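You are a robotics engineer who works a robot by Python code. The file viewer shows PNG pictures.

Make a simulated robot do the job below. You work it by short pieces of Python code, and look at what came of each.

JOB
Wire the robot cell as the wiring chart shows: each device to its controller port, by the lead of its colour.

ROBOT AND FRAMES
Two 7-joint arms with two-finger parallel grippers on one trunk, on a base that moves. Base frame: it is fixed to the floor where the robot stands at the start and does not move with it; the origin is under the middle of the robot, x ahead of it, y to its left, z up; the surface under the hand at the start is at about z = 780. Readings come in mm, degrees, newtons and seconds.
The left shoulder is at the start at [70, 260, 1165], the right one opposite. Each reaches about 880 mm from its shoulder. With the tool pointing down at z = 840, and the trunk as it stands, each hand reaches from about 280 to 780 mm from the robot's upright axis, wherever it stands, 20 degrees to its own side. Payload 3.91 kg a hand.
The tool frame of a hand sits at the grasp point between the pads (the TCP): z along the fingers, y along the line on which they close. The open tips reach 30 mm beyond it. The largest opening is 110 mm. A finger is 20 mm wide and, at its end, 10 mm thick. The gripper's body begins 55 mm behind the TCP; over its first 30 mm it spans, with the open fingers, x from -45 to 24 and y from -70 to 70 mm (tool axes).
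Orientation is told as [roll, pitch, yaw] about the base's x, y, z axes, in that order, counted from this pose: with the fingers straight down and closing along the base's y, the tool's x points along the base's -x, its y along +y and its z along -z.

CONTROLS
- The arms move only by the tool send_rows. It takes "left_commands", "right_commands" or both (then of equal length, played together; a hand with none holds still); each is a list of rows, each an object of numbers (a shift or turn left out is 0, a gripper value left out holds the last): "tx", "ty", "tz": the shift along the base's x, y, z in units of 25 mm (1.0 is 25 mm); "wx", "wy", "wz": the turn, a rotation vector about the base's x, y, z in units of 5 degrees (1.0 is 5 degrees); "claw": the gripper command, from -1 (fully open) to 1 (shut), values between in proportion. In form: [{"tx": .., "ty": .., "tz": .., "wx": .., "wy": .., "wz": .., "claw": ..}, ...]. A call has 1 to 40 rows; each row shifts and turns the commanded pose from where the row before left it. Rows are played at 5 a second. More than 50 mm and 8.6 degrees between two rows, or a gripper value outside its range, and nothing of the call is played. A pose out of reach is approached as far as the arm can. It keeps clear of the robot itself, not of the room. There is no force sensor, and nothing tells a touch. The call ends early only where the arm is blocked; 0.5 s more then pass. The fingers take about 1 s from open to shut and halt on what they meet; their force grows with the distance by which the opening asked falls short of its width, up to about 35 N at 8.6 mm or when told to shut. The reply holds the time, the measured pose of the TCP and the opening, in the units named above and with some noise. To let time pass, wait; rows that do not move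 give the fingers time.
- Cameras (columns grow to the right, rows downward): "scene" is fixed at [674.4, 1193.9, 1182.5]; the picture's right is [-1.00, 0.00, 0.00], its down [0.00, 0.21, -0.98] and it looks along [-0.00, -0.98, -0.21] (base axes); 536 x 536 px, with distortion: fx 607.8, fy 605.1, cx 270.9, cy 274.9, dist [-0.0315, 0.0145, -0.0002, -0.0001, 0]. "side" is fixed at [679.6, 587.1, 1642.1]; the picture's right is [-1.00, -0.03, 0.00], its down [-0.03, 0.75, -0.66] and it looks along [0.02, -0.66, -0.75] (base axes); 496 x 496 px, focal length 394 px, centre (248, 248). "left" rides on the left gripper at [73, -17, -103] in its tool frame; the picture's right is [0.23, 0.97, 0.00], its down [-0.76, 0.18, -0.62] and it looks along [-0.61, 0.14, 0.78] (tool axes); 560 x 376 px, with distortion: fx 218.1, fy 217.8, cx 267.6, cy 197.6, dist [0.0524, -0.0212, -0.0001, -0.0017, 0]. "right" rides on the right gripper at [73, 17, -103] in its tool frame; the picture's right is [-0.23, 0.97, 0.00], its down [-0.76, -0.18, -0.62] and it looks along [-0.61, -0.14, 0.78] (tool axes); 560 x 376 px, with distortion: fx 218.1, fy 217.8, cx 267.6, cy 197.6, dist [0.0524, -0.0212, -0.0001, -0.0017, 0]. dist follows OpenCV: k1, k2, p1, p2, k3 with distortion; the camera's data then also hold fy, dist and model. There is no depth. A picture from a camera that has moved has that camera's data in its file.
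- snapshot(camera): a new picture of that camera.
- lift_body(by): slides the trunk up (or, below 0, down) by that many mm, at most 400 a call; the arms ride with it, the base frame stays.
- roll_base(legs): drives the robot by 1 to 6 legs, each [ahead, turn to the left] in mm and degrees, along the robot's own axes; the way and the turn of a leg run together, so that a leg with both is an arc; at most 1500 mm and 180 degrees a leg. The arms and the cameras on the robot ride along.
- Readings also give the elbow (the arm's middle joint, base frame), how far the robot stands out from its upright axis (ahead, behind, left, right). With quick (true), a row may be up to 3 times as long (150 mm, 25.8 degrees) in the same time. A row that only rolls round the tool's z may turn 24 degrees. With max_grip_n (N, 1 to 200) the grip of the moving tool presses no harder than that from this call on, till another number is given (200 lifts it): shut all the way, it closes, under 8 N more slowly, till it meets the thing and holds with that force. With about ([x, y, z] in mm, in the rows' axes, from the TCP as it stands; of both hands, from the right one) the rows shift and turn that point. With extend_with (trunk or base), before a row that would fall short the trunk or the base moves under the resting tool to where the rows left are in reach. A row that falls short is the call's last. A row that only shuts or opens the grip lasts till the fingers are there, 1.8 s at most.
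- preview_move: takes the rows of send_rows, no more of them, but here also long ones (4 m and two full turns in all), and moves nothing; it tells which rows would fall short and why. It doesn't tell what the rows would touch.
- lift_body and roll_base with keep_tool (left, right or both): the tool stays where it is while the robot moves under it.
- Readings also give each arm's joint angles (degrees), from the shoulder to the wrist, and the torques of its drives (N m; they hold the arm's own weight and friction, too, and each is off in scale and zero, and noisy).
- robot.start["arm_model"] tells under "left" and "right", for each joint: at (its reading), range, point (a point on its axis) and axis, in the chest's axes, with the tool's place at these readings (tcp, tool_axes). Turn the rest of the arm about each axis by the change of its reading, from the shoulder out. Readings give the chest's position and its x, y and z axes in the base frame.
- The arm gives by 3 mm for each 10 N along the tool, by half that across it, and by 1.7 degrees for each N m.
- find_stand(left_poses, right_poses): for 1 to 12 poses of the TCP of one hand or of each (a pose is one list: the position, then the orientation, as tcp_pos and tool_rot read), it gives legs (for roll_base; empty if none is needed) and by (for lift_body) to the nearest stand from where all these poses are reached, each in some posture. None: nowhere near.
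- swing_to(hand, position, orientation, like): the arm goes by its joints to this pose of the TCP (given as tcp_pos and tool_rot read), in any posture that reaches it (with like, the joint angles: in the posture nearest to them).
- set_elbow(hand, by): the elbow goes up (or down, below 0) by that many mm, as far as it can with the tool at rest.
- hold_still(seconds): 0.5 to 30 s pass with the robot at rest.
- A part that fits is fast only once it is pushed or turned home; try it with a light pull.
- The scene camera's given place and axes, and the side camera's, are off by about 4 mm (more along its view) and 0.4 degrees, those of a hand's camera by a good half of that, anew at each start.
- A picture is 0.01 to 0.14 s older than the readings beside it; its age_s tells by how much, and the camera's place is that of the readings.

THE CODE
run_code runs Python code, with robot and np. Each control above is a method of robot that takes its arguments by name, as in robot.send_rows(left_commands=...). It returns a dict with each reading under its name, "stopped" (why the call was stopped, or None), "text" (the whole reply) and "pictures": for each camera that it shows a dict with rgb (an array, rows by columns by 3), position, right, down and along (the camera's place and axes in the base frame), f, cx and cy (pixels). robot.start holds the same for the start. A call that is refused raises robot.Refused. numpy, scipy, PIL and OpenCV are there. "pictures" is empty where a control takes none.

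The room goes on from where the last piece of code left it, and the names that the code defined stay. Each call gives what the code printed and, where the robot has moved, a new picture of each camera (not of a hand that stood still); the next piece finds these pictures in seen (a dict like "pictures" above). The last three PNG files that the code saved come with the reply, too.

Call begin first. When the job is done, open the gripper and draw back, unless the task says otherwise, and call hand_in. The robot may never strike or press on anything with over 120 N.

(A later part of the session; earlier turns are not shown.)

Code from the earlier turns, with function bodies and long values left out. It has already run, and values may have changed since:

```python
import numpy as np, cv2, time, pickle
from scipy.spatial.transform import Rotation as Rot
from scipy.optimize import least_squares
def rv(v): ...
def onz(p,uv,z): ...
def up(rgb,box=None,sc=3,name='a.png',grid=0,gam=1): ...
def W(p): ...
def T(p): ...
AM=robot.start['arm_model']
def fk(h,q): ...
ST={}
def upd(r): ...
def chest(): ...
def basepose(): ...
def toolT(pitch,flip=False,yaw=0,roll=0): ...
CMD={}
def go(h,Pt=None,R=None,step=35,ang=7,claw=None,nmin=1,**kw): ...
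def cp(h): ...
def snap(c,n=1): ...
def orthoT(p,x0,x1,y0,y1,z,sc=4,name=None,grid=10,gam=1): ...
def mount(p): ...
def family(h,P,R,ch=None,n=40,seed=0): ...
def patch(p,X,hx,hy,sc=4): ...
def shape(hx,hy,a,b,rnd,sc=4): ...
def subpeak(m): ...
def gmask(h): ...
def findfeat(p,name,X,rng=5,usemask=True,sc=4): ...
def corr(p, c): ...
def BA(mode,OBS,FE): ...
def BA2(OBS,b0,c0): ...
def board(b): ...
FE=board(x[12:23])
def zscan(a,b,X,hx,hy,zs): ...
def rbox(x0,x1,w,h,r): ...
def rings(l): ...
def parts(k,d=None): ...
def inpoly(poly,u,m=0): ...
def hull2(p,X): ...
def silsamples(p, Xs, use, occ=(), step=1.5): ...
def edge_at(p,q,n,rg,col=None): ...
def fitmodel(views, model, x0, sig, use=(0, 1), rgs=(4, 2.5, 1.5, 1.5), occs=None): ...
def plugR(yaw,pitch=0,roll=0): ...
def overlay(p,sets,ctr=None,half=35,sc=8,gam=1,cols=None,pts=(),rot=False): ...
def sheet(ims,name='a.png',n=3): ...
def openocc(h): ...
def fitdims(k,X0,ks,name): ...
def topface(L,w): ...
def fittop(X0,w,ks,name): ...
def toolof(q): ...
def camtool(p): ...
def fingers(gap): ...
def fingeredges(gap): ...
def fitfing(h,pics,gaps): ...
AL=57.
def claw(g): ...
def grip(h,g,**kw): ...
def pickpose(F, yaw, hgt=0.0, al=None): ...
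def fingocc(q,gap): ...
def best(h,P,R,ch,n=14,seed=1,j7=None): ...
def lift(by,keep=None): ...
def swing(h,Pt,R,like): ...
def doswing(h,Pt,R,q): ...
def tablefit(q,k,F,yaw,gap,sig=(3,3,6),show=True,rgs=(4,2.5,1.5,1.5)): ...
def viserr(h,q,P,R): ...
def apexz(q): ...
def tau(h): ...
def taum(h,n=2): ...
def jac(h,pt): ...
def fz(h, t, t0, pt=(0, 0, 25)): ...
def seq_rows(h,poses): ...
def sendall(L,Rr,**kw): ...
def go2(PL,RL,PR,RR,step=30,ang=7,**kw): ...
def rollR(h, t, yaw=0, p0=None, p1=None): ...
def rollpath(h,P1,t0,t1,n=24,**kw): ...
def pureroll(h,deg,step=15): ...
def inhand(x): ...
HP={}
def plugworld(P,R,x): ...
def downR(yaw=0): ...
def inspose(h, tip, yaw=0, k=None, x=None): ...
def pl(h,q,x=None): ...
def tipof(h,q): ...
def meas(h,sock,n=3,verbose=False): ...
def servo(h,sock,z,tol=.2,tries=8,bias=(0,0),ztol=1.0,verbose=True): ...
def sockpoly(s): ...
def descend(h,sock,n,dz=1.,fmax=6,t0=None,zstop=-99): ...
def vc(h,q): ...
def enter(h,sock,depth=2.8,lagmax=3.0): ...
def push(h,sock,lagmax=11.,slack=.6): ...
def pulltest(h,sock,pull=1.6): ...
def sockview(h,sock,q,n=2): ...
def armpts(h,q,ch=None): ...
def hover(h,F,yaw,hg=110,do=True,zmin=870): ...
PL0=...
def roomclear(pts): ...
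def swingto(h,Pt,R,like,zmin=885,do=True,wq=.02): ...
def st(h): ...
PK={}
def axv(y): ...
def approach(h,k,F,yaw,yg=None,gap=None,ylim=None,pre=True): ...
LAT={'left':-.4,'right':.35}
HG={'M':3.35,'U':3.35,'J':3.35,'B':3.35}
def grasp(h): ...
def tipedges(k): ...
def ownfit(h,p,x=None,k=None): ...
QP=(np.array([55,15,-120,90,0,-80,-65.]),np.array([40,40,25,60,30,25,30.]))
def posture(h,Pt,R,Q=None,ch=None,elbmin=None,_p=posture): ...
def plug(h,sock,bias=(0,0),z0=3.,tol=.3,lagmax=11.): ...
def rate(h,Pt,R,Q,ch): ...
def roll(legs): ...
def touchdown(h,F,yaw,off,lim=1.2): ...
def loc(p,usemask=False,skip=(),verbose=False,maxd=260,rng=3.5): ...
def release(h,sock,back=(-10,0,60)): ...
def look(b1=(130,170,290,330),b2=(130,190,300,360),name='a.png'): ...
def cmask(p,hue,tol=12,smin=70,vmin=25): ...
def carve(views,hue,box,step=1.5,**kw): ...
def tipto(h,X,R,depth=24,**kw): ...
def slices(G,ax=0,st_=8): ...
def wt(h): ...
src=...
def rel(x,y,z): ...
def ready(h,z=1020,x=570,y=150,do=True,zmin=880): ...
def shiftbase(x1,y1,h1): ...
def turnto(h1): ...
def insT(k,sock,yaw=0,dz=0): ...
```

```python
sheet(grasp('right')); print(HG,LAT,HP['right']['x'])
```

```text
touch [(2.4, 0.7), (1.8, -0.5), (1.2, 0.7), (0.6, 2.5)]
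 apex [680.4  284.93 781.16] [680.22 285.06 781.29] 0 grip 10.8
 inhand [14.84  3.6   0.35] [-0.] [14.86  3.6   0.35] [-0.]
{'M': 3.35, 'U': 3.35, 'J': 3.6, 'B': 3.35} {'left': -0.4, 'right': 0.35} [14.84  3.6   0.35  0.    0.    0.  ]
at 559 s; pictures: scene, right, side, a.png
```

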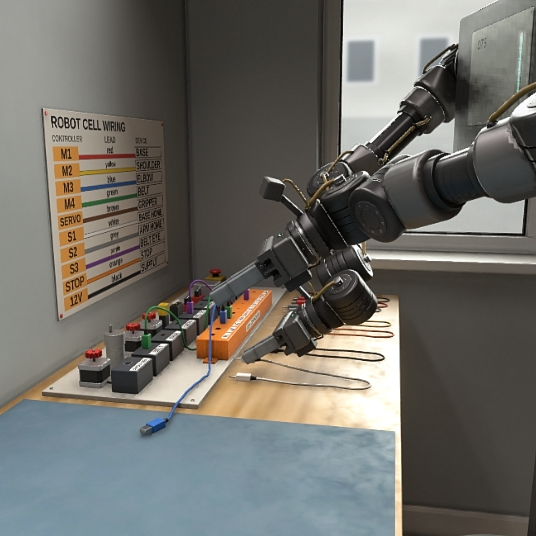

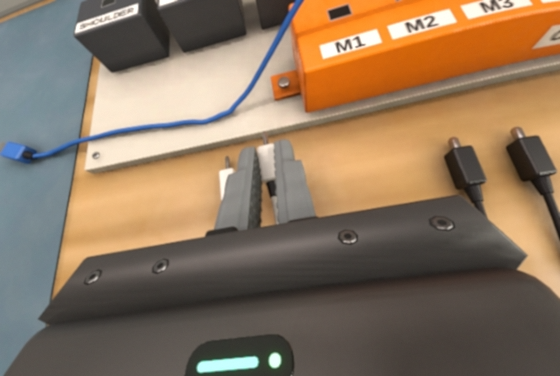

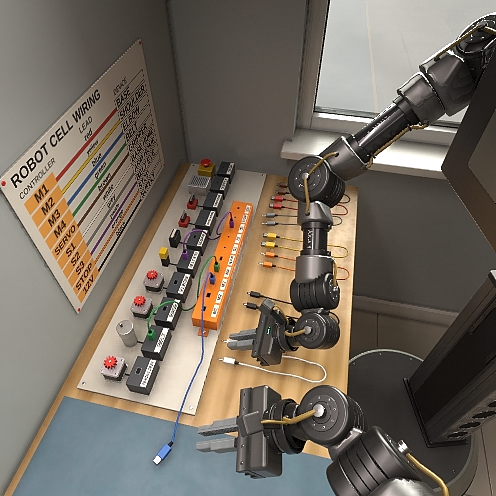

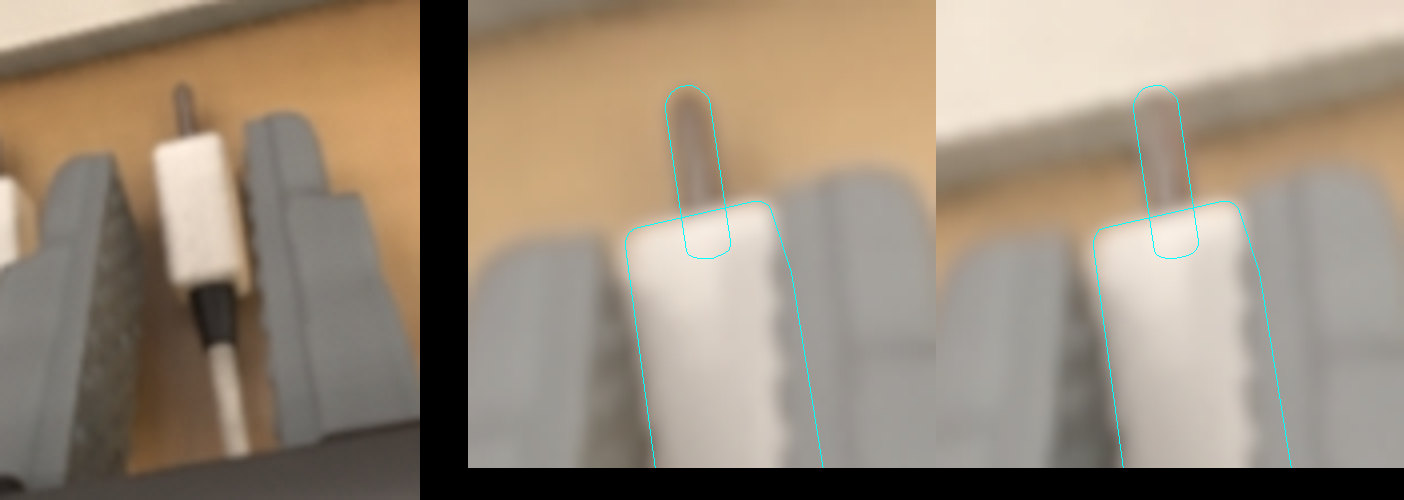

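```python
go('right',cp('right')+[-5,0,40],step=15)
go('right',[650,95,885],toolT(AL,True,0),step=25)
hover('left',PL0['white'][0][:2],10,120,zmin=845)
q=loc(snap('left',3)); print(q['ng'])
orthoT(q,620,760,250,390,784,6,'a.png',grid=10)
```

```text
swing left [  66.   11. -117.   98.   -1.  -79.  -67.] ikerr 0.0 low 892 overboard 999 gap 27 room 314
left cmd [661. 315. 924.] q [  66.   11. -117.   98.   -3.  -79.  -64.] elb [ 444.  555. 1177.] grip 11.7 ch 1341 room 315 arms 27
3
at 564 s; pictures: scene, right, left, side, a.png
```

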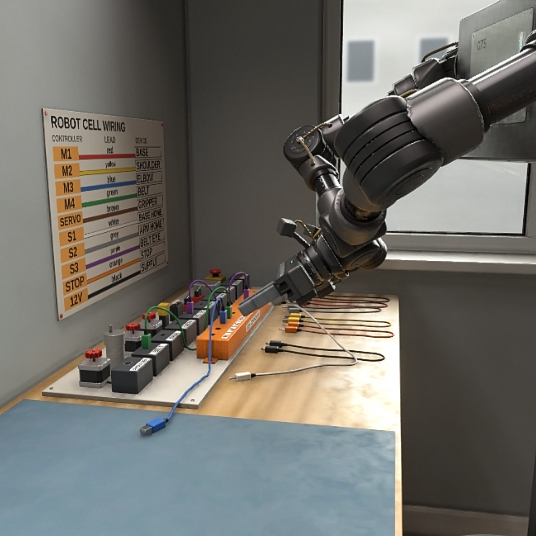

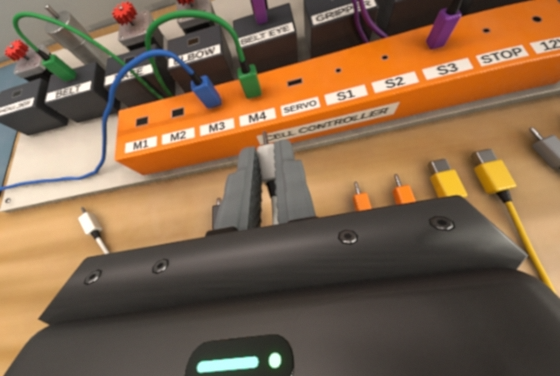

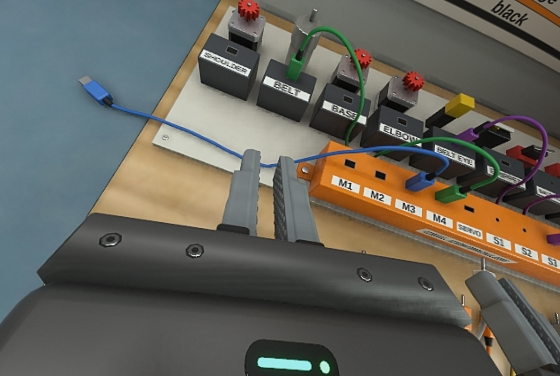

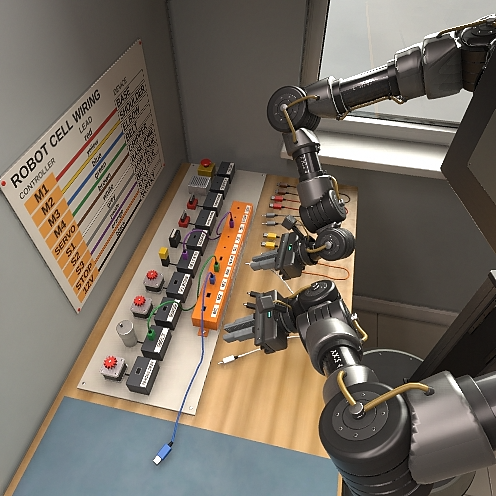

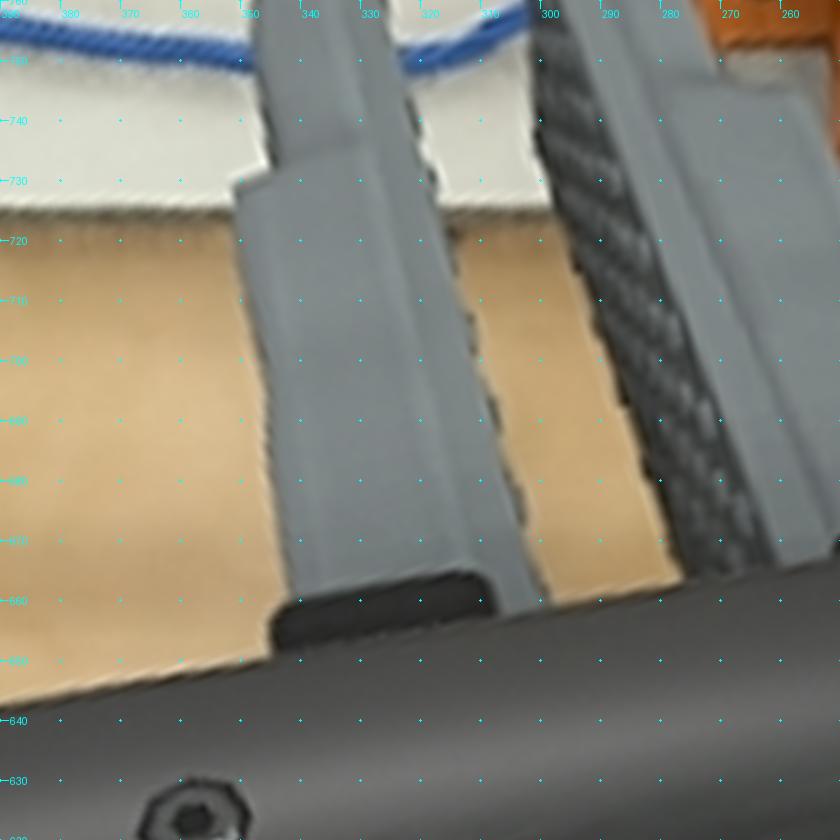

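```python
qr=loc(snap('right',3)); a=T(onz(qr,np.array([85.,214.]),785)); b=T(onz(qr,np.array([96.,233.]),785)); print(qr['ng'],a,b)
yw=np.degrees(np.arctan2(*(a-b)[1::-1]))
x,e,im=tablefit(qr,'J',a[:2],yw,10.8,sig=(4,4,8)); print(x,e)
go('right',[655,95,885],toolT(AL,True,14),step=25)
sheet([im]+approach('left','J',x[:2],x[2],ylim=(-17,17)))
```

```text
11 [697.74 327.48 785.  ] [672.14 309.42 785.  ]
[695.99 327.24  33.3 ] 0.4632512241731036
 fit 45 [696.26 324.84  32.6 ] 0.61 ng 5 viserr [ 2.13  0.78 -2.55]
 fit 20 [696.24 325.12  33.84] 0.62 ng 6 viserr [-1.61 -0.4  -2.34]
left cmd [666. 312. 824.] q [  58.    2. -125.   77.    2.  -74.  -57.] elb [ 437.  494. 1126.] grip 26.7 ch 1340 room 309 arms 49
at 569 s; pictures: scene, right, left, side, a.png
```

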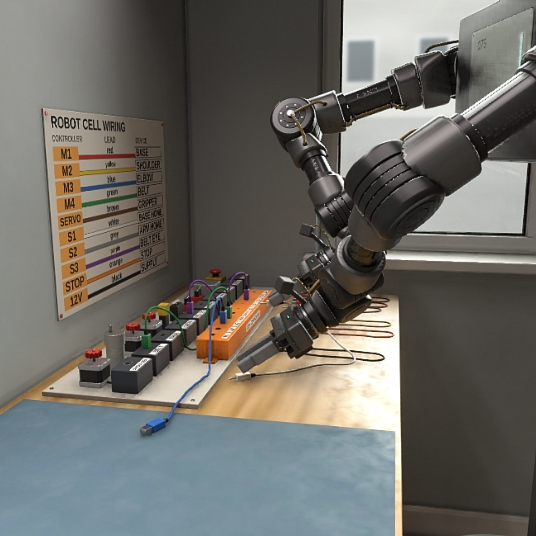

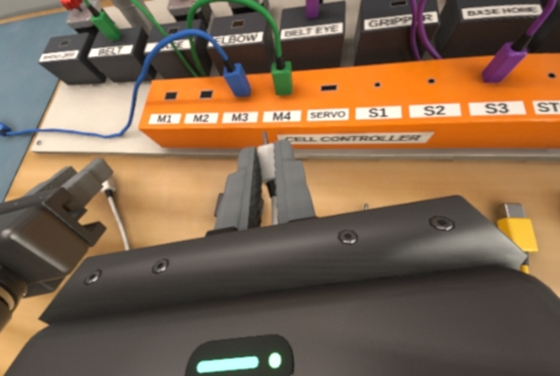

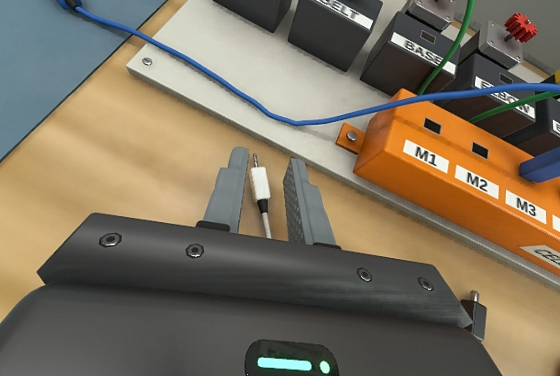

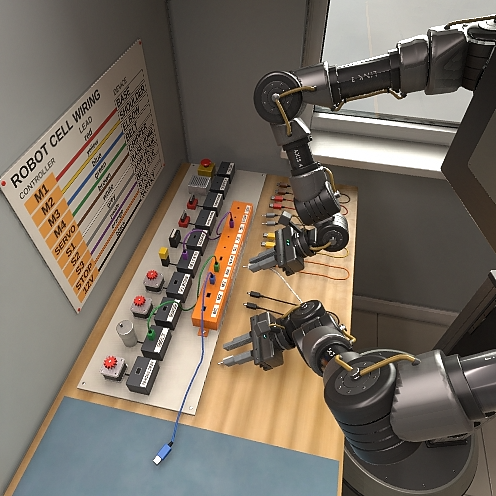

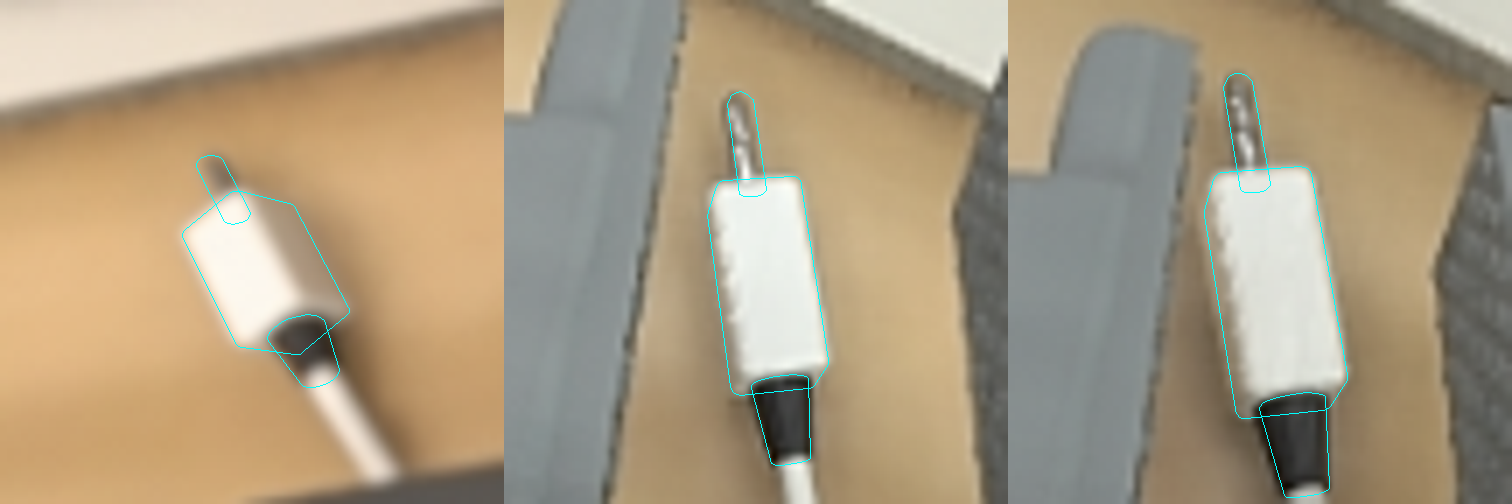

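```python
a=PK['left']; go('right',[660,90,885],toolT(AL,True,20),step=25)
ims=approach('left','J',a['F'],a['yaw'],ylim=(-24,24),pre=False)
sheet(ims+grasp('left'),n=4); st('left')
```

```text
fit 20 [695.98 325.42  37.27] 0.5 ng 5 viserr [ 0.34  0.87 -1.4 ]
left cmd [665. 309. 824.] q [  54.    1. -118.   74.   -1.  -79.  -58.] elb [ 427.  479. 1108.] grip 24.8 ch 1340 room 311 arms 38
 touch [(1.2, 0.8), (0.6, 0.8), (-0.0, 0.8), (-0.6, 4.1)]
 apex [682.75 316.48 782.07] [683.36 315.92 781.8 ] 5 grip 10.6
 inhand [14.33  3.6  -0.4 ] [0.] [14.33  3.6  -0.4 ] [0.]
left cmd [666. 309. 825.] q [  55.    1. -118.   74.   -1.  -79.  -58.] elb [ 427.  480. 1110.] grip 10.6 ch 1340 room 311 arms 40
at 581 s; pictures: scene, right, left, side
```

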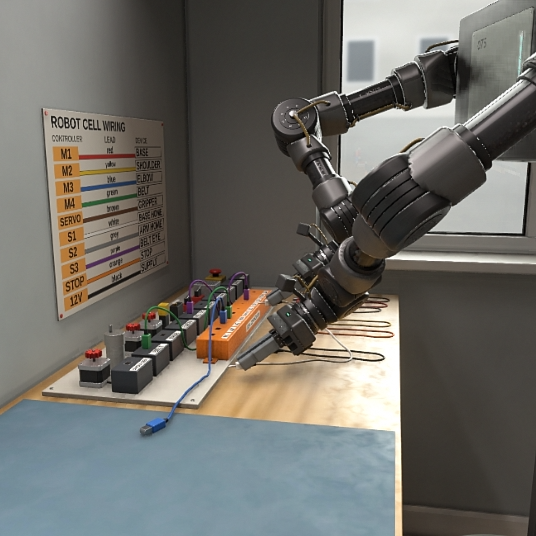

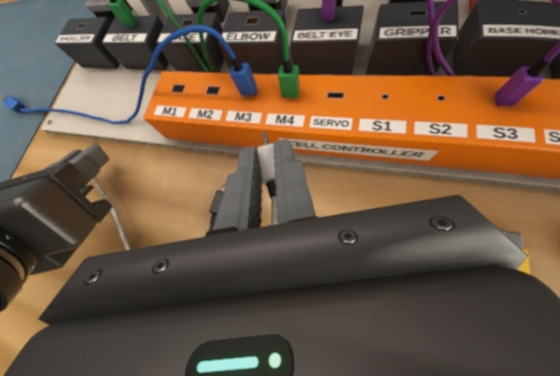

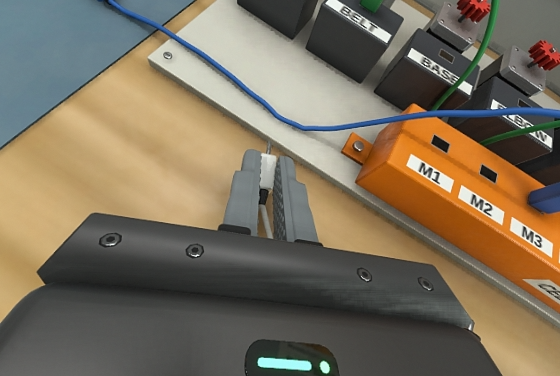

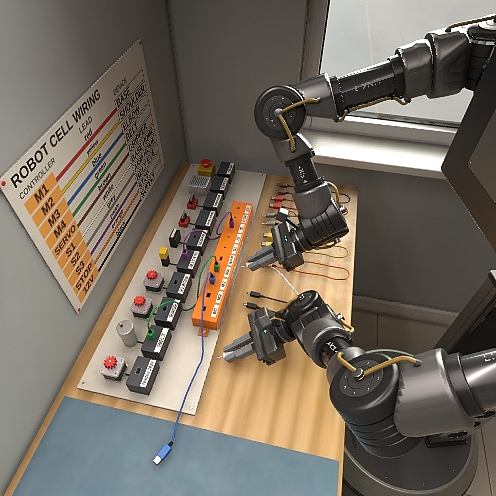

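```python
go2([660,330,930],toolT(50,True,18),[670,95,940],toolT(50,True,18))
go2(rel(560,120,1020),toolT(40,True,18),rel(560,-120,1020),toolT(40,True,18))
st('left'); st('right')
ims=[]
for h in('left','right'):
    x,r,im=ownfit(h,snap(h,3)); print(h,x[:3],r); ims.append(im)
sheet(ims)
```

```text
left cmd [ 641.  427. 1020.] q [  22.    8.  -28.  114.  -25.  -95. -126.] elb [ 283.  492. 1009.] grip 10.6 ch 1348 room 343 arms 47
right cmd [ 714.  198. 1020.] q [  92.   13. -116.  110.  -70.  -47.    7.] elb [ 667.  -30. 1345.] grip 10.8 ch 1348 room 270 arms 47
left [14.32  3.6  -0.4 ] [0.12]
right [14.79  3.6   0.35] [-0.]
at 584 s; pictures: scene, right, left, side, a.png
```

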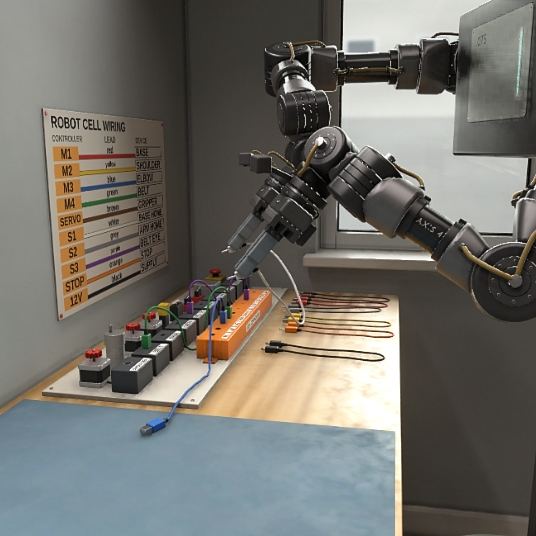

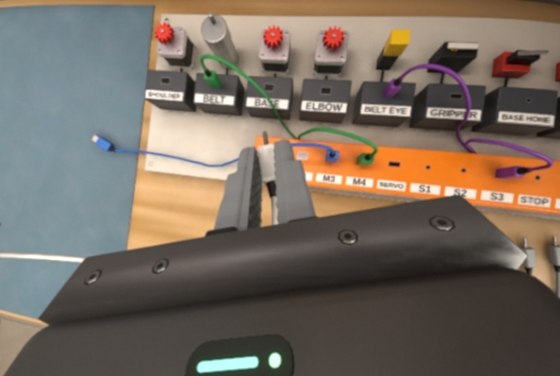

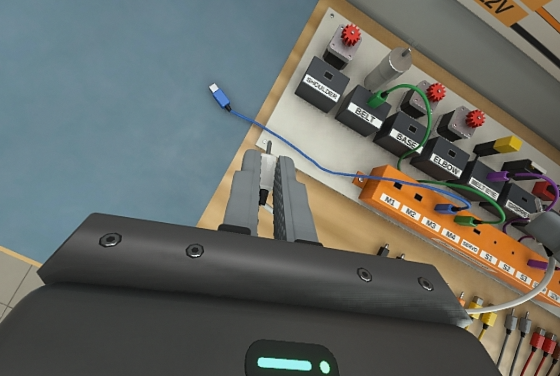

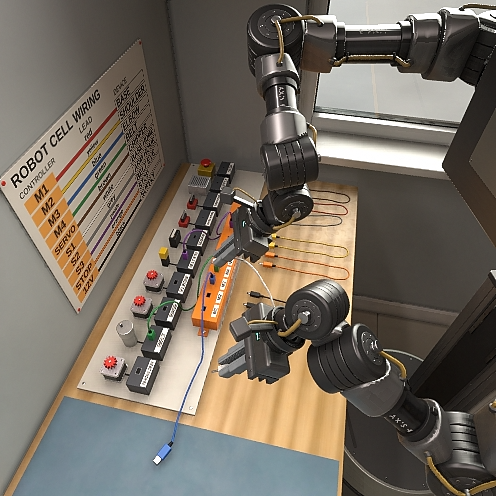

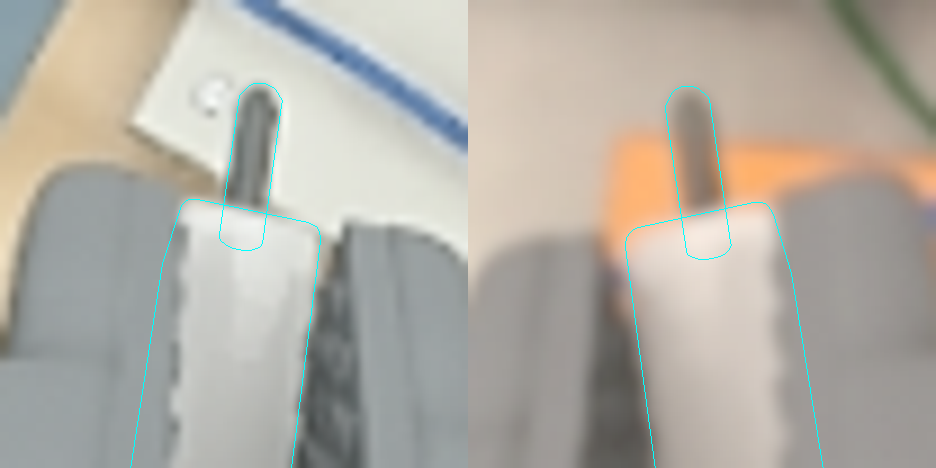

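```python
src='''
def fixelbow(h,Q,tol=25):
    P,R=cp(h),CMD[h][1]; q,e,el=posture(h,P,R,Q); dz=el[2]-T(ST[h+'_elbow'])[2]
    if abs(dz)>tol: upd(robot.set_elbow(hand=h,by=float(dz)))
    print('elbow',h,'dz %.0f'%dz,'want',q.round(),'now',np.round(ST[h+'_joint angles']))
'''
open('lib27.py','w').write(src); exec(src)
fixelbow('left',QP); fixelbow('right',QP)
turnto(-12); st('left'); st('right')
```

```text
elbow left dz 20 want [  27.   15.  -45.  114.   14.  -94. -147.] now [  22.    8.  -28.  114.  -25.  -95. -126.]
elbow right dz -317 want [  27.   14.  -45.  113.   12.  -94. -146.] now [  81.   17. -100.  109.  -82.  -52.    2.]
base [149.5 138.5 -11.9] None
[149.5 138.5 -11.9]
left cmd [ 716.  145. 1019.] q [  22.    7.  -27.  114.  -26.  -95. -126.] elb [ 439.  379. 1008.] grip 10.6 ch 1347 room 264 arms 46
right cmd [ 670.  -86. 1021.] q [  81.   17. -100.  109.  -82.  -52.    2.] elb [ 505. -284. 1285.] grip 10.8 ch 1347 room 145 arms 46
at 588 s; pictures: scene, right, left, side
```

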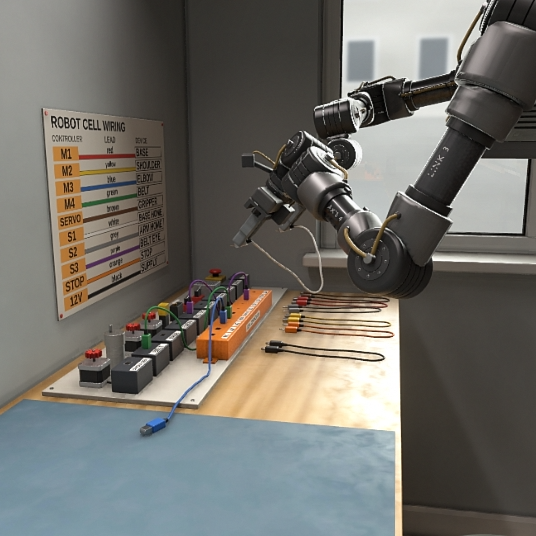

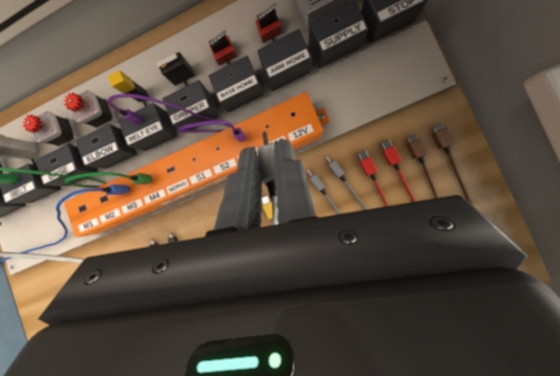

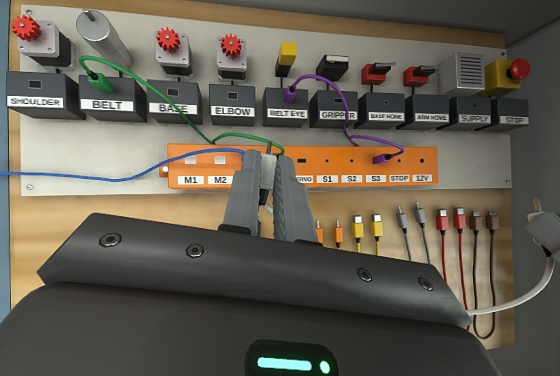

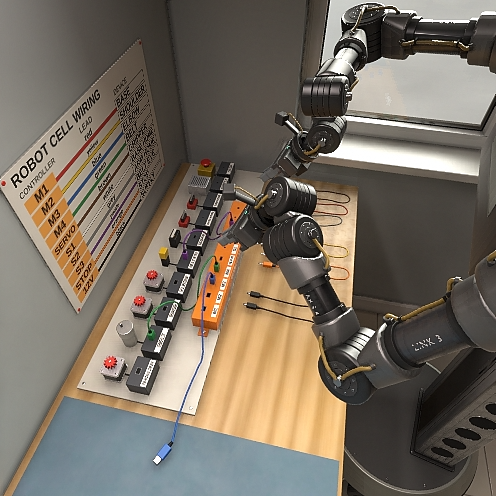

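```python
print(AM['right']['range'])
def swingdev(h,q):
    q0=np.array(ST[h+'_joint angles']); c,C=chest(); return np.array([T(C@fk(h,q0+(q-q0)*t)[0]+c) for t in np.linspace(0,1,7)]).round()
P,R=cp('right'),CMD['right'][1]
q,e,el=posture('right',P,R,QP); print(q,el); print(swingdev('right',q))
for q,e in family('right',W(P),R): print(q.round(),e.round())
pv=robot.preview_move(left_commands=pureroll('left',-180),right_commands=pureroll('right',180)); print(pv['text'])
```

```text
[[-66.0, 170.0], [-23.0, 147.0], [-147.0, 147.0], [2.0, 144.0], [-84.0, 84.0], [-115.0, 115.0], [-172.0, 172.0]]
[  28.58   14.72  -47.26  113.36   14.61  -95.1  -145.77] [ 340.36 -242.03 1030.04]
[[ 670.  -85. 1021.]
 [ 672.    1. 1021.]
 [ 681.   50. 1044.]
 [ 694.   56. 1069.]
 [ 703.   25. 1077.]
 [ 698.  -28. 1060.]
 [ 670.  -86. 1021.]]
[ 108.   -3. -146.  112.  -44.  -39.   20.] [ 529. -165. 1441.]
[ 100.    7. -131.  111.  -58.  -43.   13.] [ 527. -226. 1395.]
[  92.   13. -116.  110.  -70.  -47.    8.] [ 519. -263. 1344.]
[  81.   17. -100.  109.  -83.  -52.    3.] [ 505. -283. 1284.]
[  32.   16.  -54.  113.   28.  -95. -152.] [ 351. -253. 1041.]
[  23.  -11.   -1.  109.  -83. -101. -100.] [ 347.  -91. 1016.]
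right hand would fall short: row 12 (row 12: joint 5, 7 at its end (1 is at the shoulder); short by 2.0 mm and 8.0 degrees; another posture of the arm reaches the last pose; with extend_with the robot looks for a place from which the rows are in reach)
at 588 s; pictures: scene, side
```

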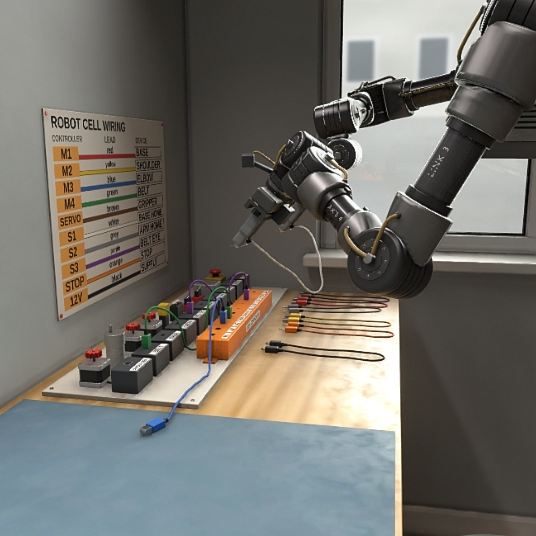

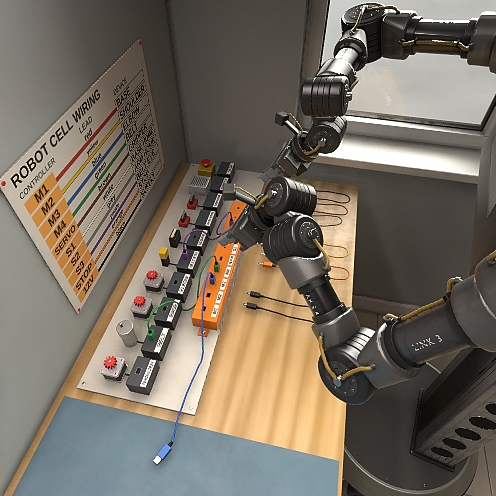

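```python
def q5path(h,P,R,q0):
    # follow the self-motion from q0 towards joint3=-50, unconstrained in joint 5
    c,C=chest(); Pc=C.T@(W(P)-c); Rc=C.T@R; q=np.array(q0,float); out=[]
    for j3 in np.linspace(q0[2],-50,12):
        def f(x):
            p,r,_,_=fk(h,x); return np.r_[p-Pc,3*np.degrees(Rot.from_matrix(r@Rc.T).as_rotvec()),x[2]-j3,.002*(x-q)]
        q=least_squares(f,q).x; out.append(q)
    return np.array(out)
for P,pi,yw in[([670,-86,1020],40,-12),([760,-100,1020],40,-12),([760,-100,1020],30,-12),([800,-100,1020],33,0),([740,-100,1020],25,0),([760,-100,1000],33,10)]:
    o=q5path('right',P,toolT(pi,True,yw),ST['right_joint angles']); print(P,pi,yw,o[:,4].round(),o[-1].round())
```

```text
[670, -86, 1020] 40 -12 [ -83.  -86.  -90.  -93.  -97. -101. -105. -109. -114. -119. -125. -133.] [  50.    8.  -50.  101. -133.  -72.    4.]
[760, -100, 1020] 40 -12 [-62. -64. -66. -68. -69. -71. -72. -74. -75. -76. -76. -77.] [ 54.  14. -50.  86. -77. -70. -56.]
[760, -100, 1020] 30 -12 [-66. -68. -71. -73. -75. -78. -80. -82. -84. -86. -88. -90.] [ 60.  11. -50.  77. -90. -61. -47.]
[800, -100, 1020] 33 0 [-54. -56. -58. -60. -61. -63. -65. -66. -67. -68. -69. -70.] [ 60.  13. -50.  72. -70. -55. -77.]
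[740, -100, 1020] 25 0 [-64. -67. -69. -72. -75. -77. -80. -82. -85. -87. -90. -93.] [ 61.  13. -50.  80. -93. -51. -55.]
[760, -100, 1000] 33 10 [-49. -52. -54. -56. -58. -60. -62. -64. -66. -68. -69. -71.] [ 55.  18. -50.  83. -71. -50. -81.]
at 588 s; pictures: none, as the robot has not moved
```

```python
go2([740,150,1030],toolT(40,True,-6),[765,-95,1030],toolT(40,True,-6))
fixelbow('right',QP); st('left'); st('right')
print(robot.preview_move(left_commands=pureroll('left',-180),right_commands=pureroll('right',180))['text'])
sendall(pureroll('left',-180),pureroll('right',180)); st('left'); st('right')
look((140,130,320,310),(160,170,340,350))
```

```text
elbow right dz 12 want [  85.   18. -103.   91.  -56.  -41.  -31.] now [  83.   19. -100.   91.  -57.  -42.  -33.]
left cmd [ 740.  150. 1030.] q [  26.    8.  -28.  110.  -24.  -97. -123.] elb [ 461.  377. 1019.] grip 10.6 ch 1346 room 241 arms 63
right cmd [ 765.  -95. 1030.] q [  83.   19. -100.   91.  -57.  -42.  -33.] elb [ 500. -296. 1298.] grip 10.8 ch 1346 room 140 arms 63
every row is in reach
left cmd [ 740.  150. 1030.] q [ 36.  18. -57. 110.  35. -97.  28.] elb [ 513.  421. 1059.] grip 10.6 ch 1346 room 241 arms 60
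right cmd [ 765.  -95. 1030.] q [ 53.  14. -46.  87. -75. -68. 114.] elb [ 451. -260. 1137.] grip 10.8 ch 1346 room 187 arms 60
at 593 s; pictures: scene, right, left, side, a.png
```

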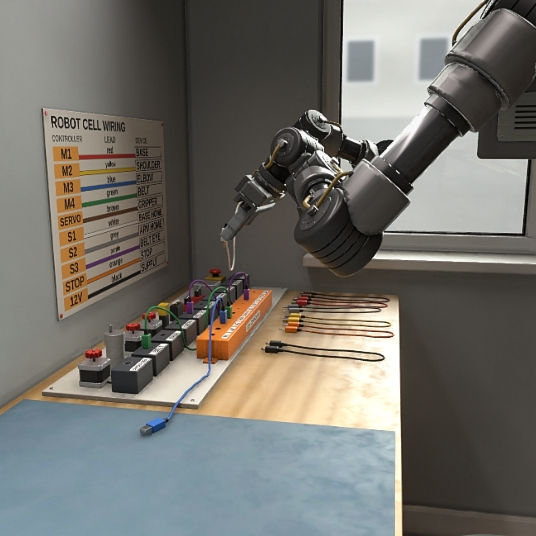

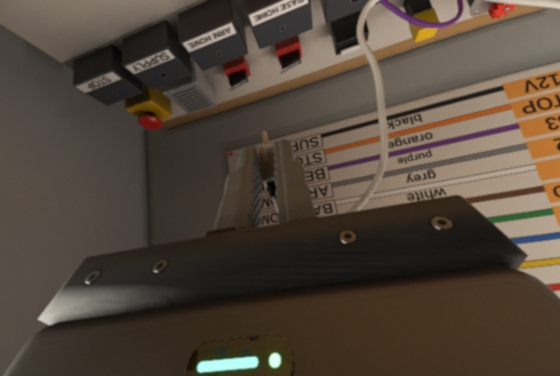

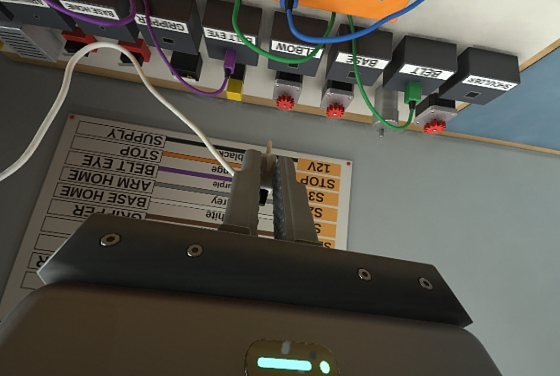

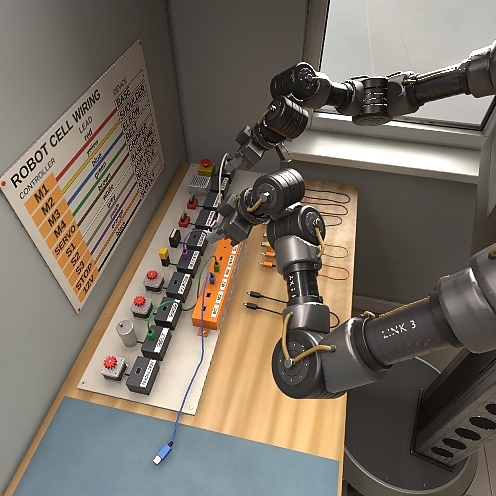

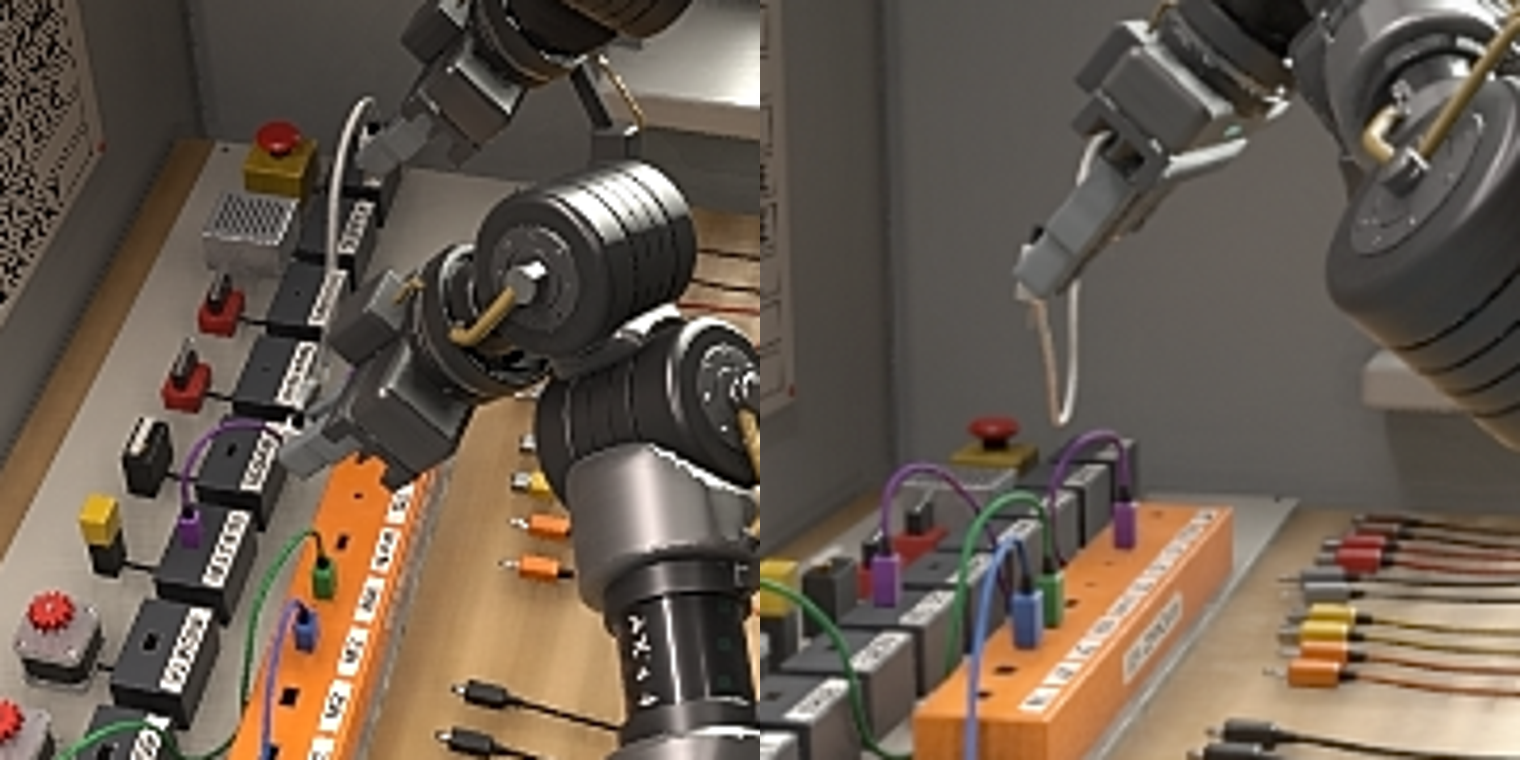

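```python
l=snap('left',3)
b=(215,130,315,250)
sheet([np.array(up(HP['left']['q1']['rgb'],b,6,None,gam=.7)),np.array(up(HP['left']['q2']['rgb'],b,6,None,gam=.7)),np.array(up(l['rgb'],b,6,None,gam=.6))])
sc=snap('scene',5); up(sc['rgb'],(205,195,275,275),12,'b.png',gam=.7)
```

```text
at 593 s; pictures: a.png, b.png
```

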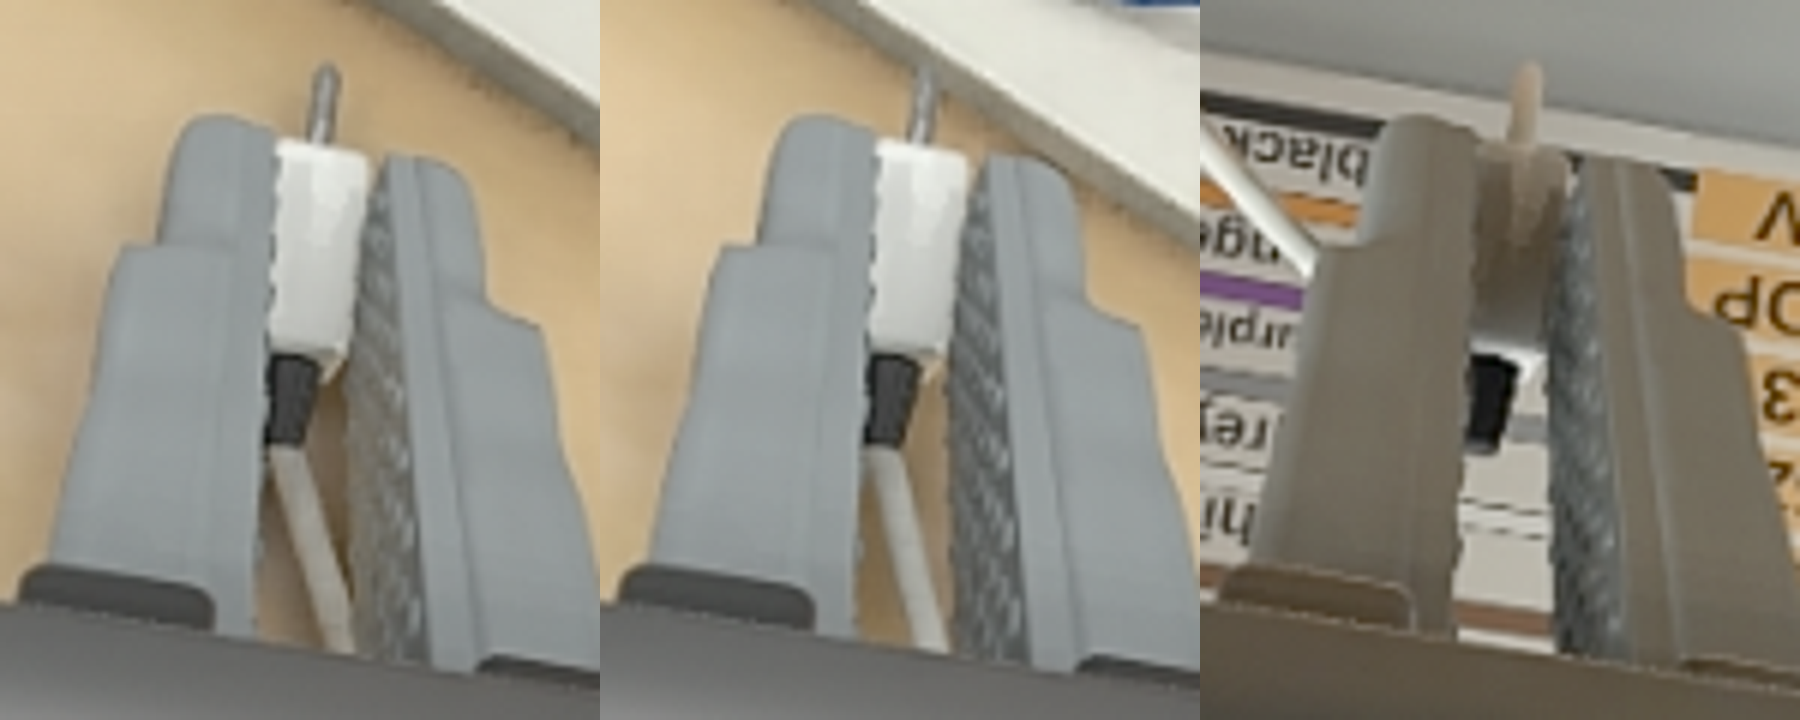

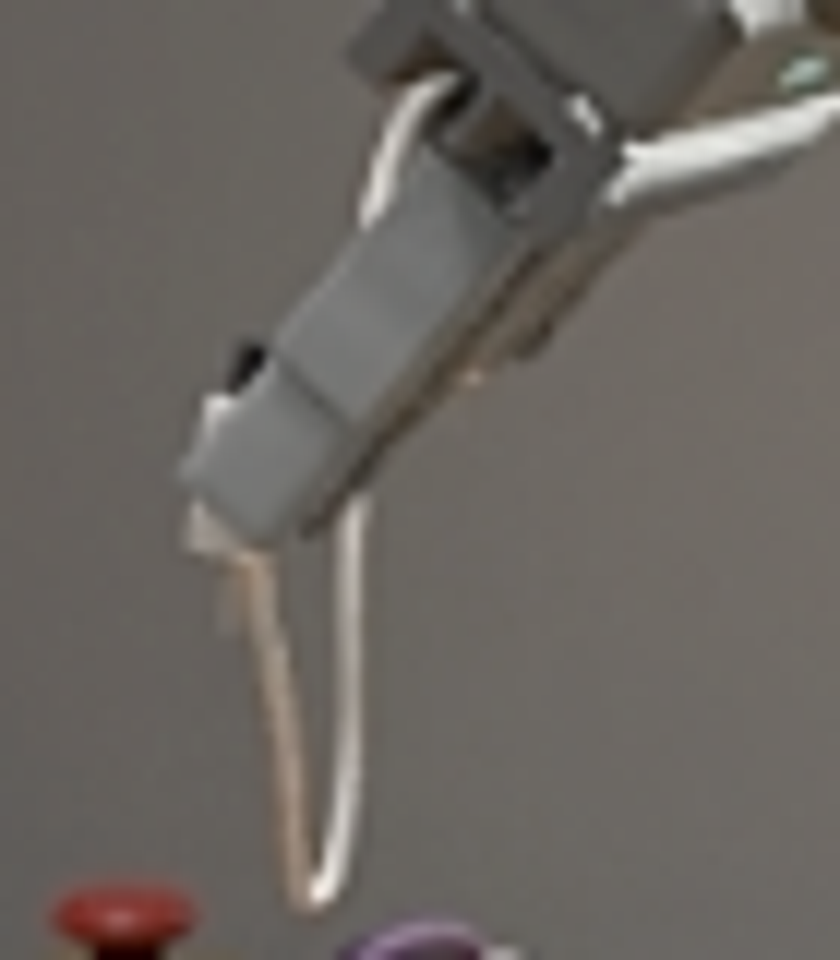

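```python
lift(-40)
PL_,RL_=inspose('left',[812,160,828.7+130]); PR_,RR_=inspose('right',FE['BASEHOME']+[0,0,130])
go2(PL_,RL_,PR_,RR_); st('left'); st('right')
PL_,RL_=inspose('left',[812,160,828.7+105]); PR_,RR_=inspose('right',FE['BASEHOME']+[0,0,60])
go2(PL_,RL_,PR_,RR_,step=15); st('left'); st('right')
look((140,150,300,310),(140,200,300,360))
```

```text
left cmd [ 791.  160. 1007.] q [  39.   10.  -44.   97.   35. -102.   19.] elb [ 527.  371. 1030.] grip 10.6 ch 1308 room 190 arms 51
right cmd [ 840.  -76. 1007.] q [ 64.   6. -48.  61. -66. -55.  96.] elb [ 502. -219. 1162.] grip 10.8 ch 1308 room 143 arms 51
left cmd [791. 160. 982.] q [ 36.   9. -44.  96.  36. -98.  18.] elb [ 513.  370. 1018.] grip 10.6 ch 1307 room 192 arms 63
right cmd [840. -76. 937.] q [ 60.   7. -55.  57. -50. -50.  87.] elb [ 487. -218. 1132.] grip 10.8 ch 1307 room 143 arms 63
at 597 s; pictures: scene, right, left, side, a.png
```

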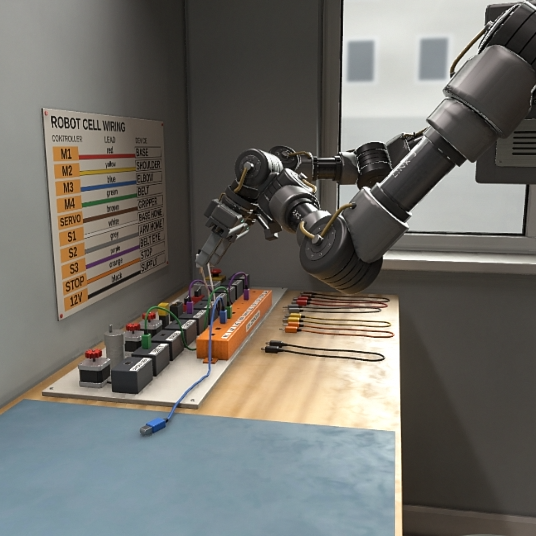

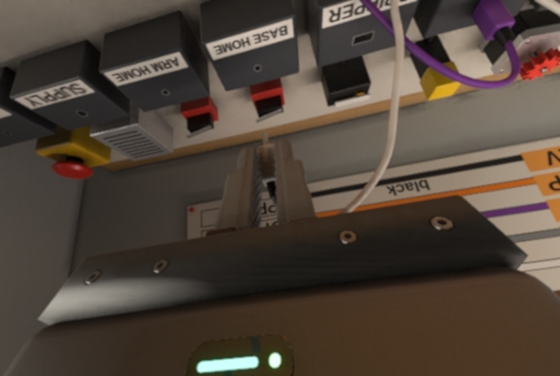

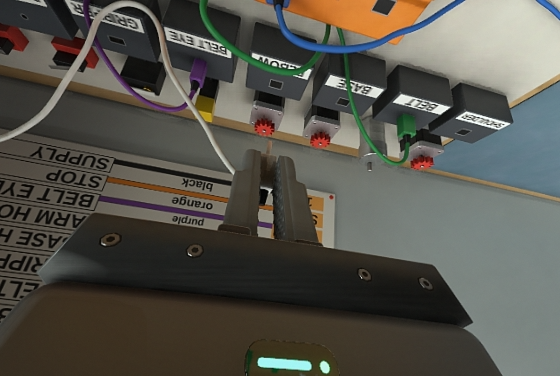

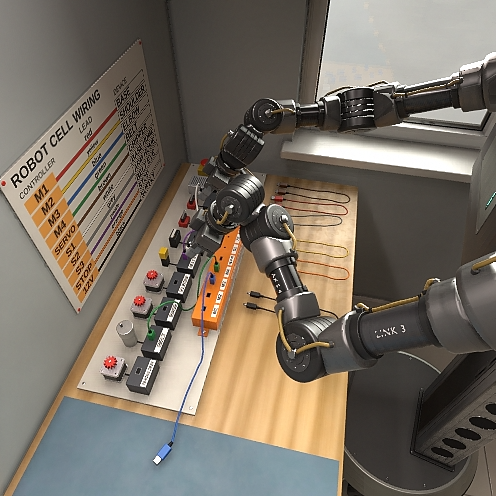

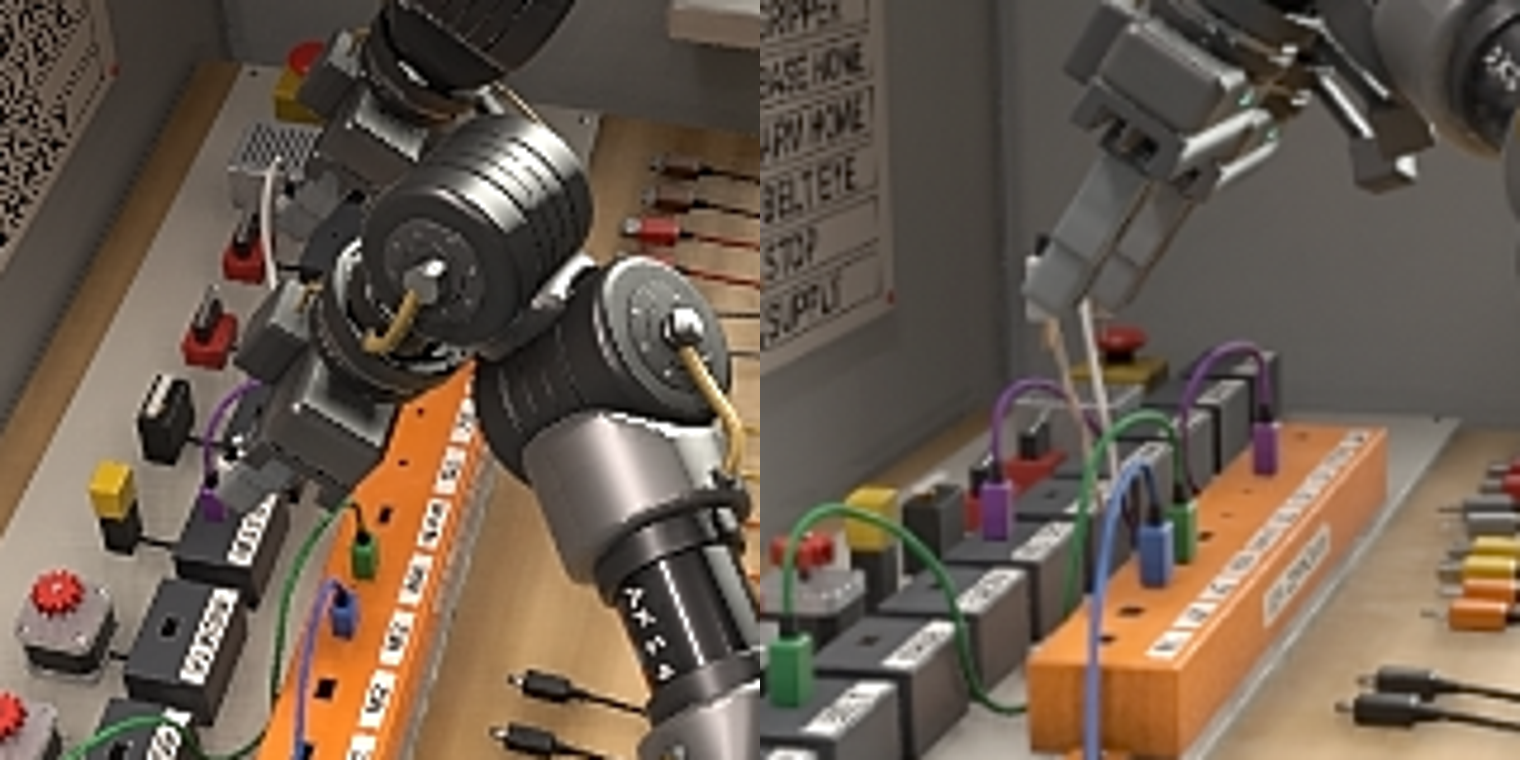

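```python
go('right',inspose('right',FE['BASEHOME']+[0,0,25])[0],step=12)
d,rot,q=meas('right','BASEHOME',verbose=True); print(d,rot,q['ng'])
x,r,im=ownfit('right',q); print(x,r)
sheet([im,sockview('right','BASEHOME',q)])
```

```text
loc [0.99 0.46 0.38 0.   0.04 0.08] [('GRIPPER', 0.04), ('L_BASEHOME', 0.34), ('ARMHOME', 0.03), ('L_ARMHOME', 0.13), ('SUPPLY', 0.03)]
[-2.11 -0.35 23.87] [-0.29 -0.36  0.03] 5
[15.06  3.6   0.35  0.    0.    0.  ] [-0.07]
at 598 s; pictures: scene, right, side, a.png
```

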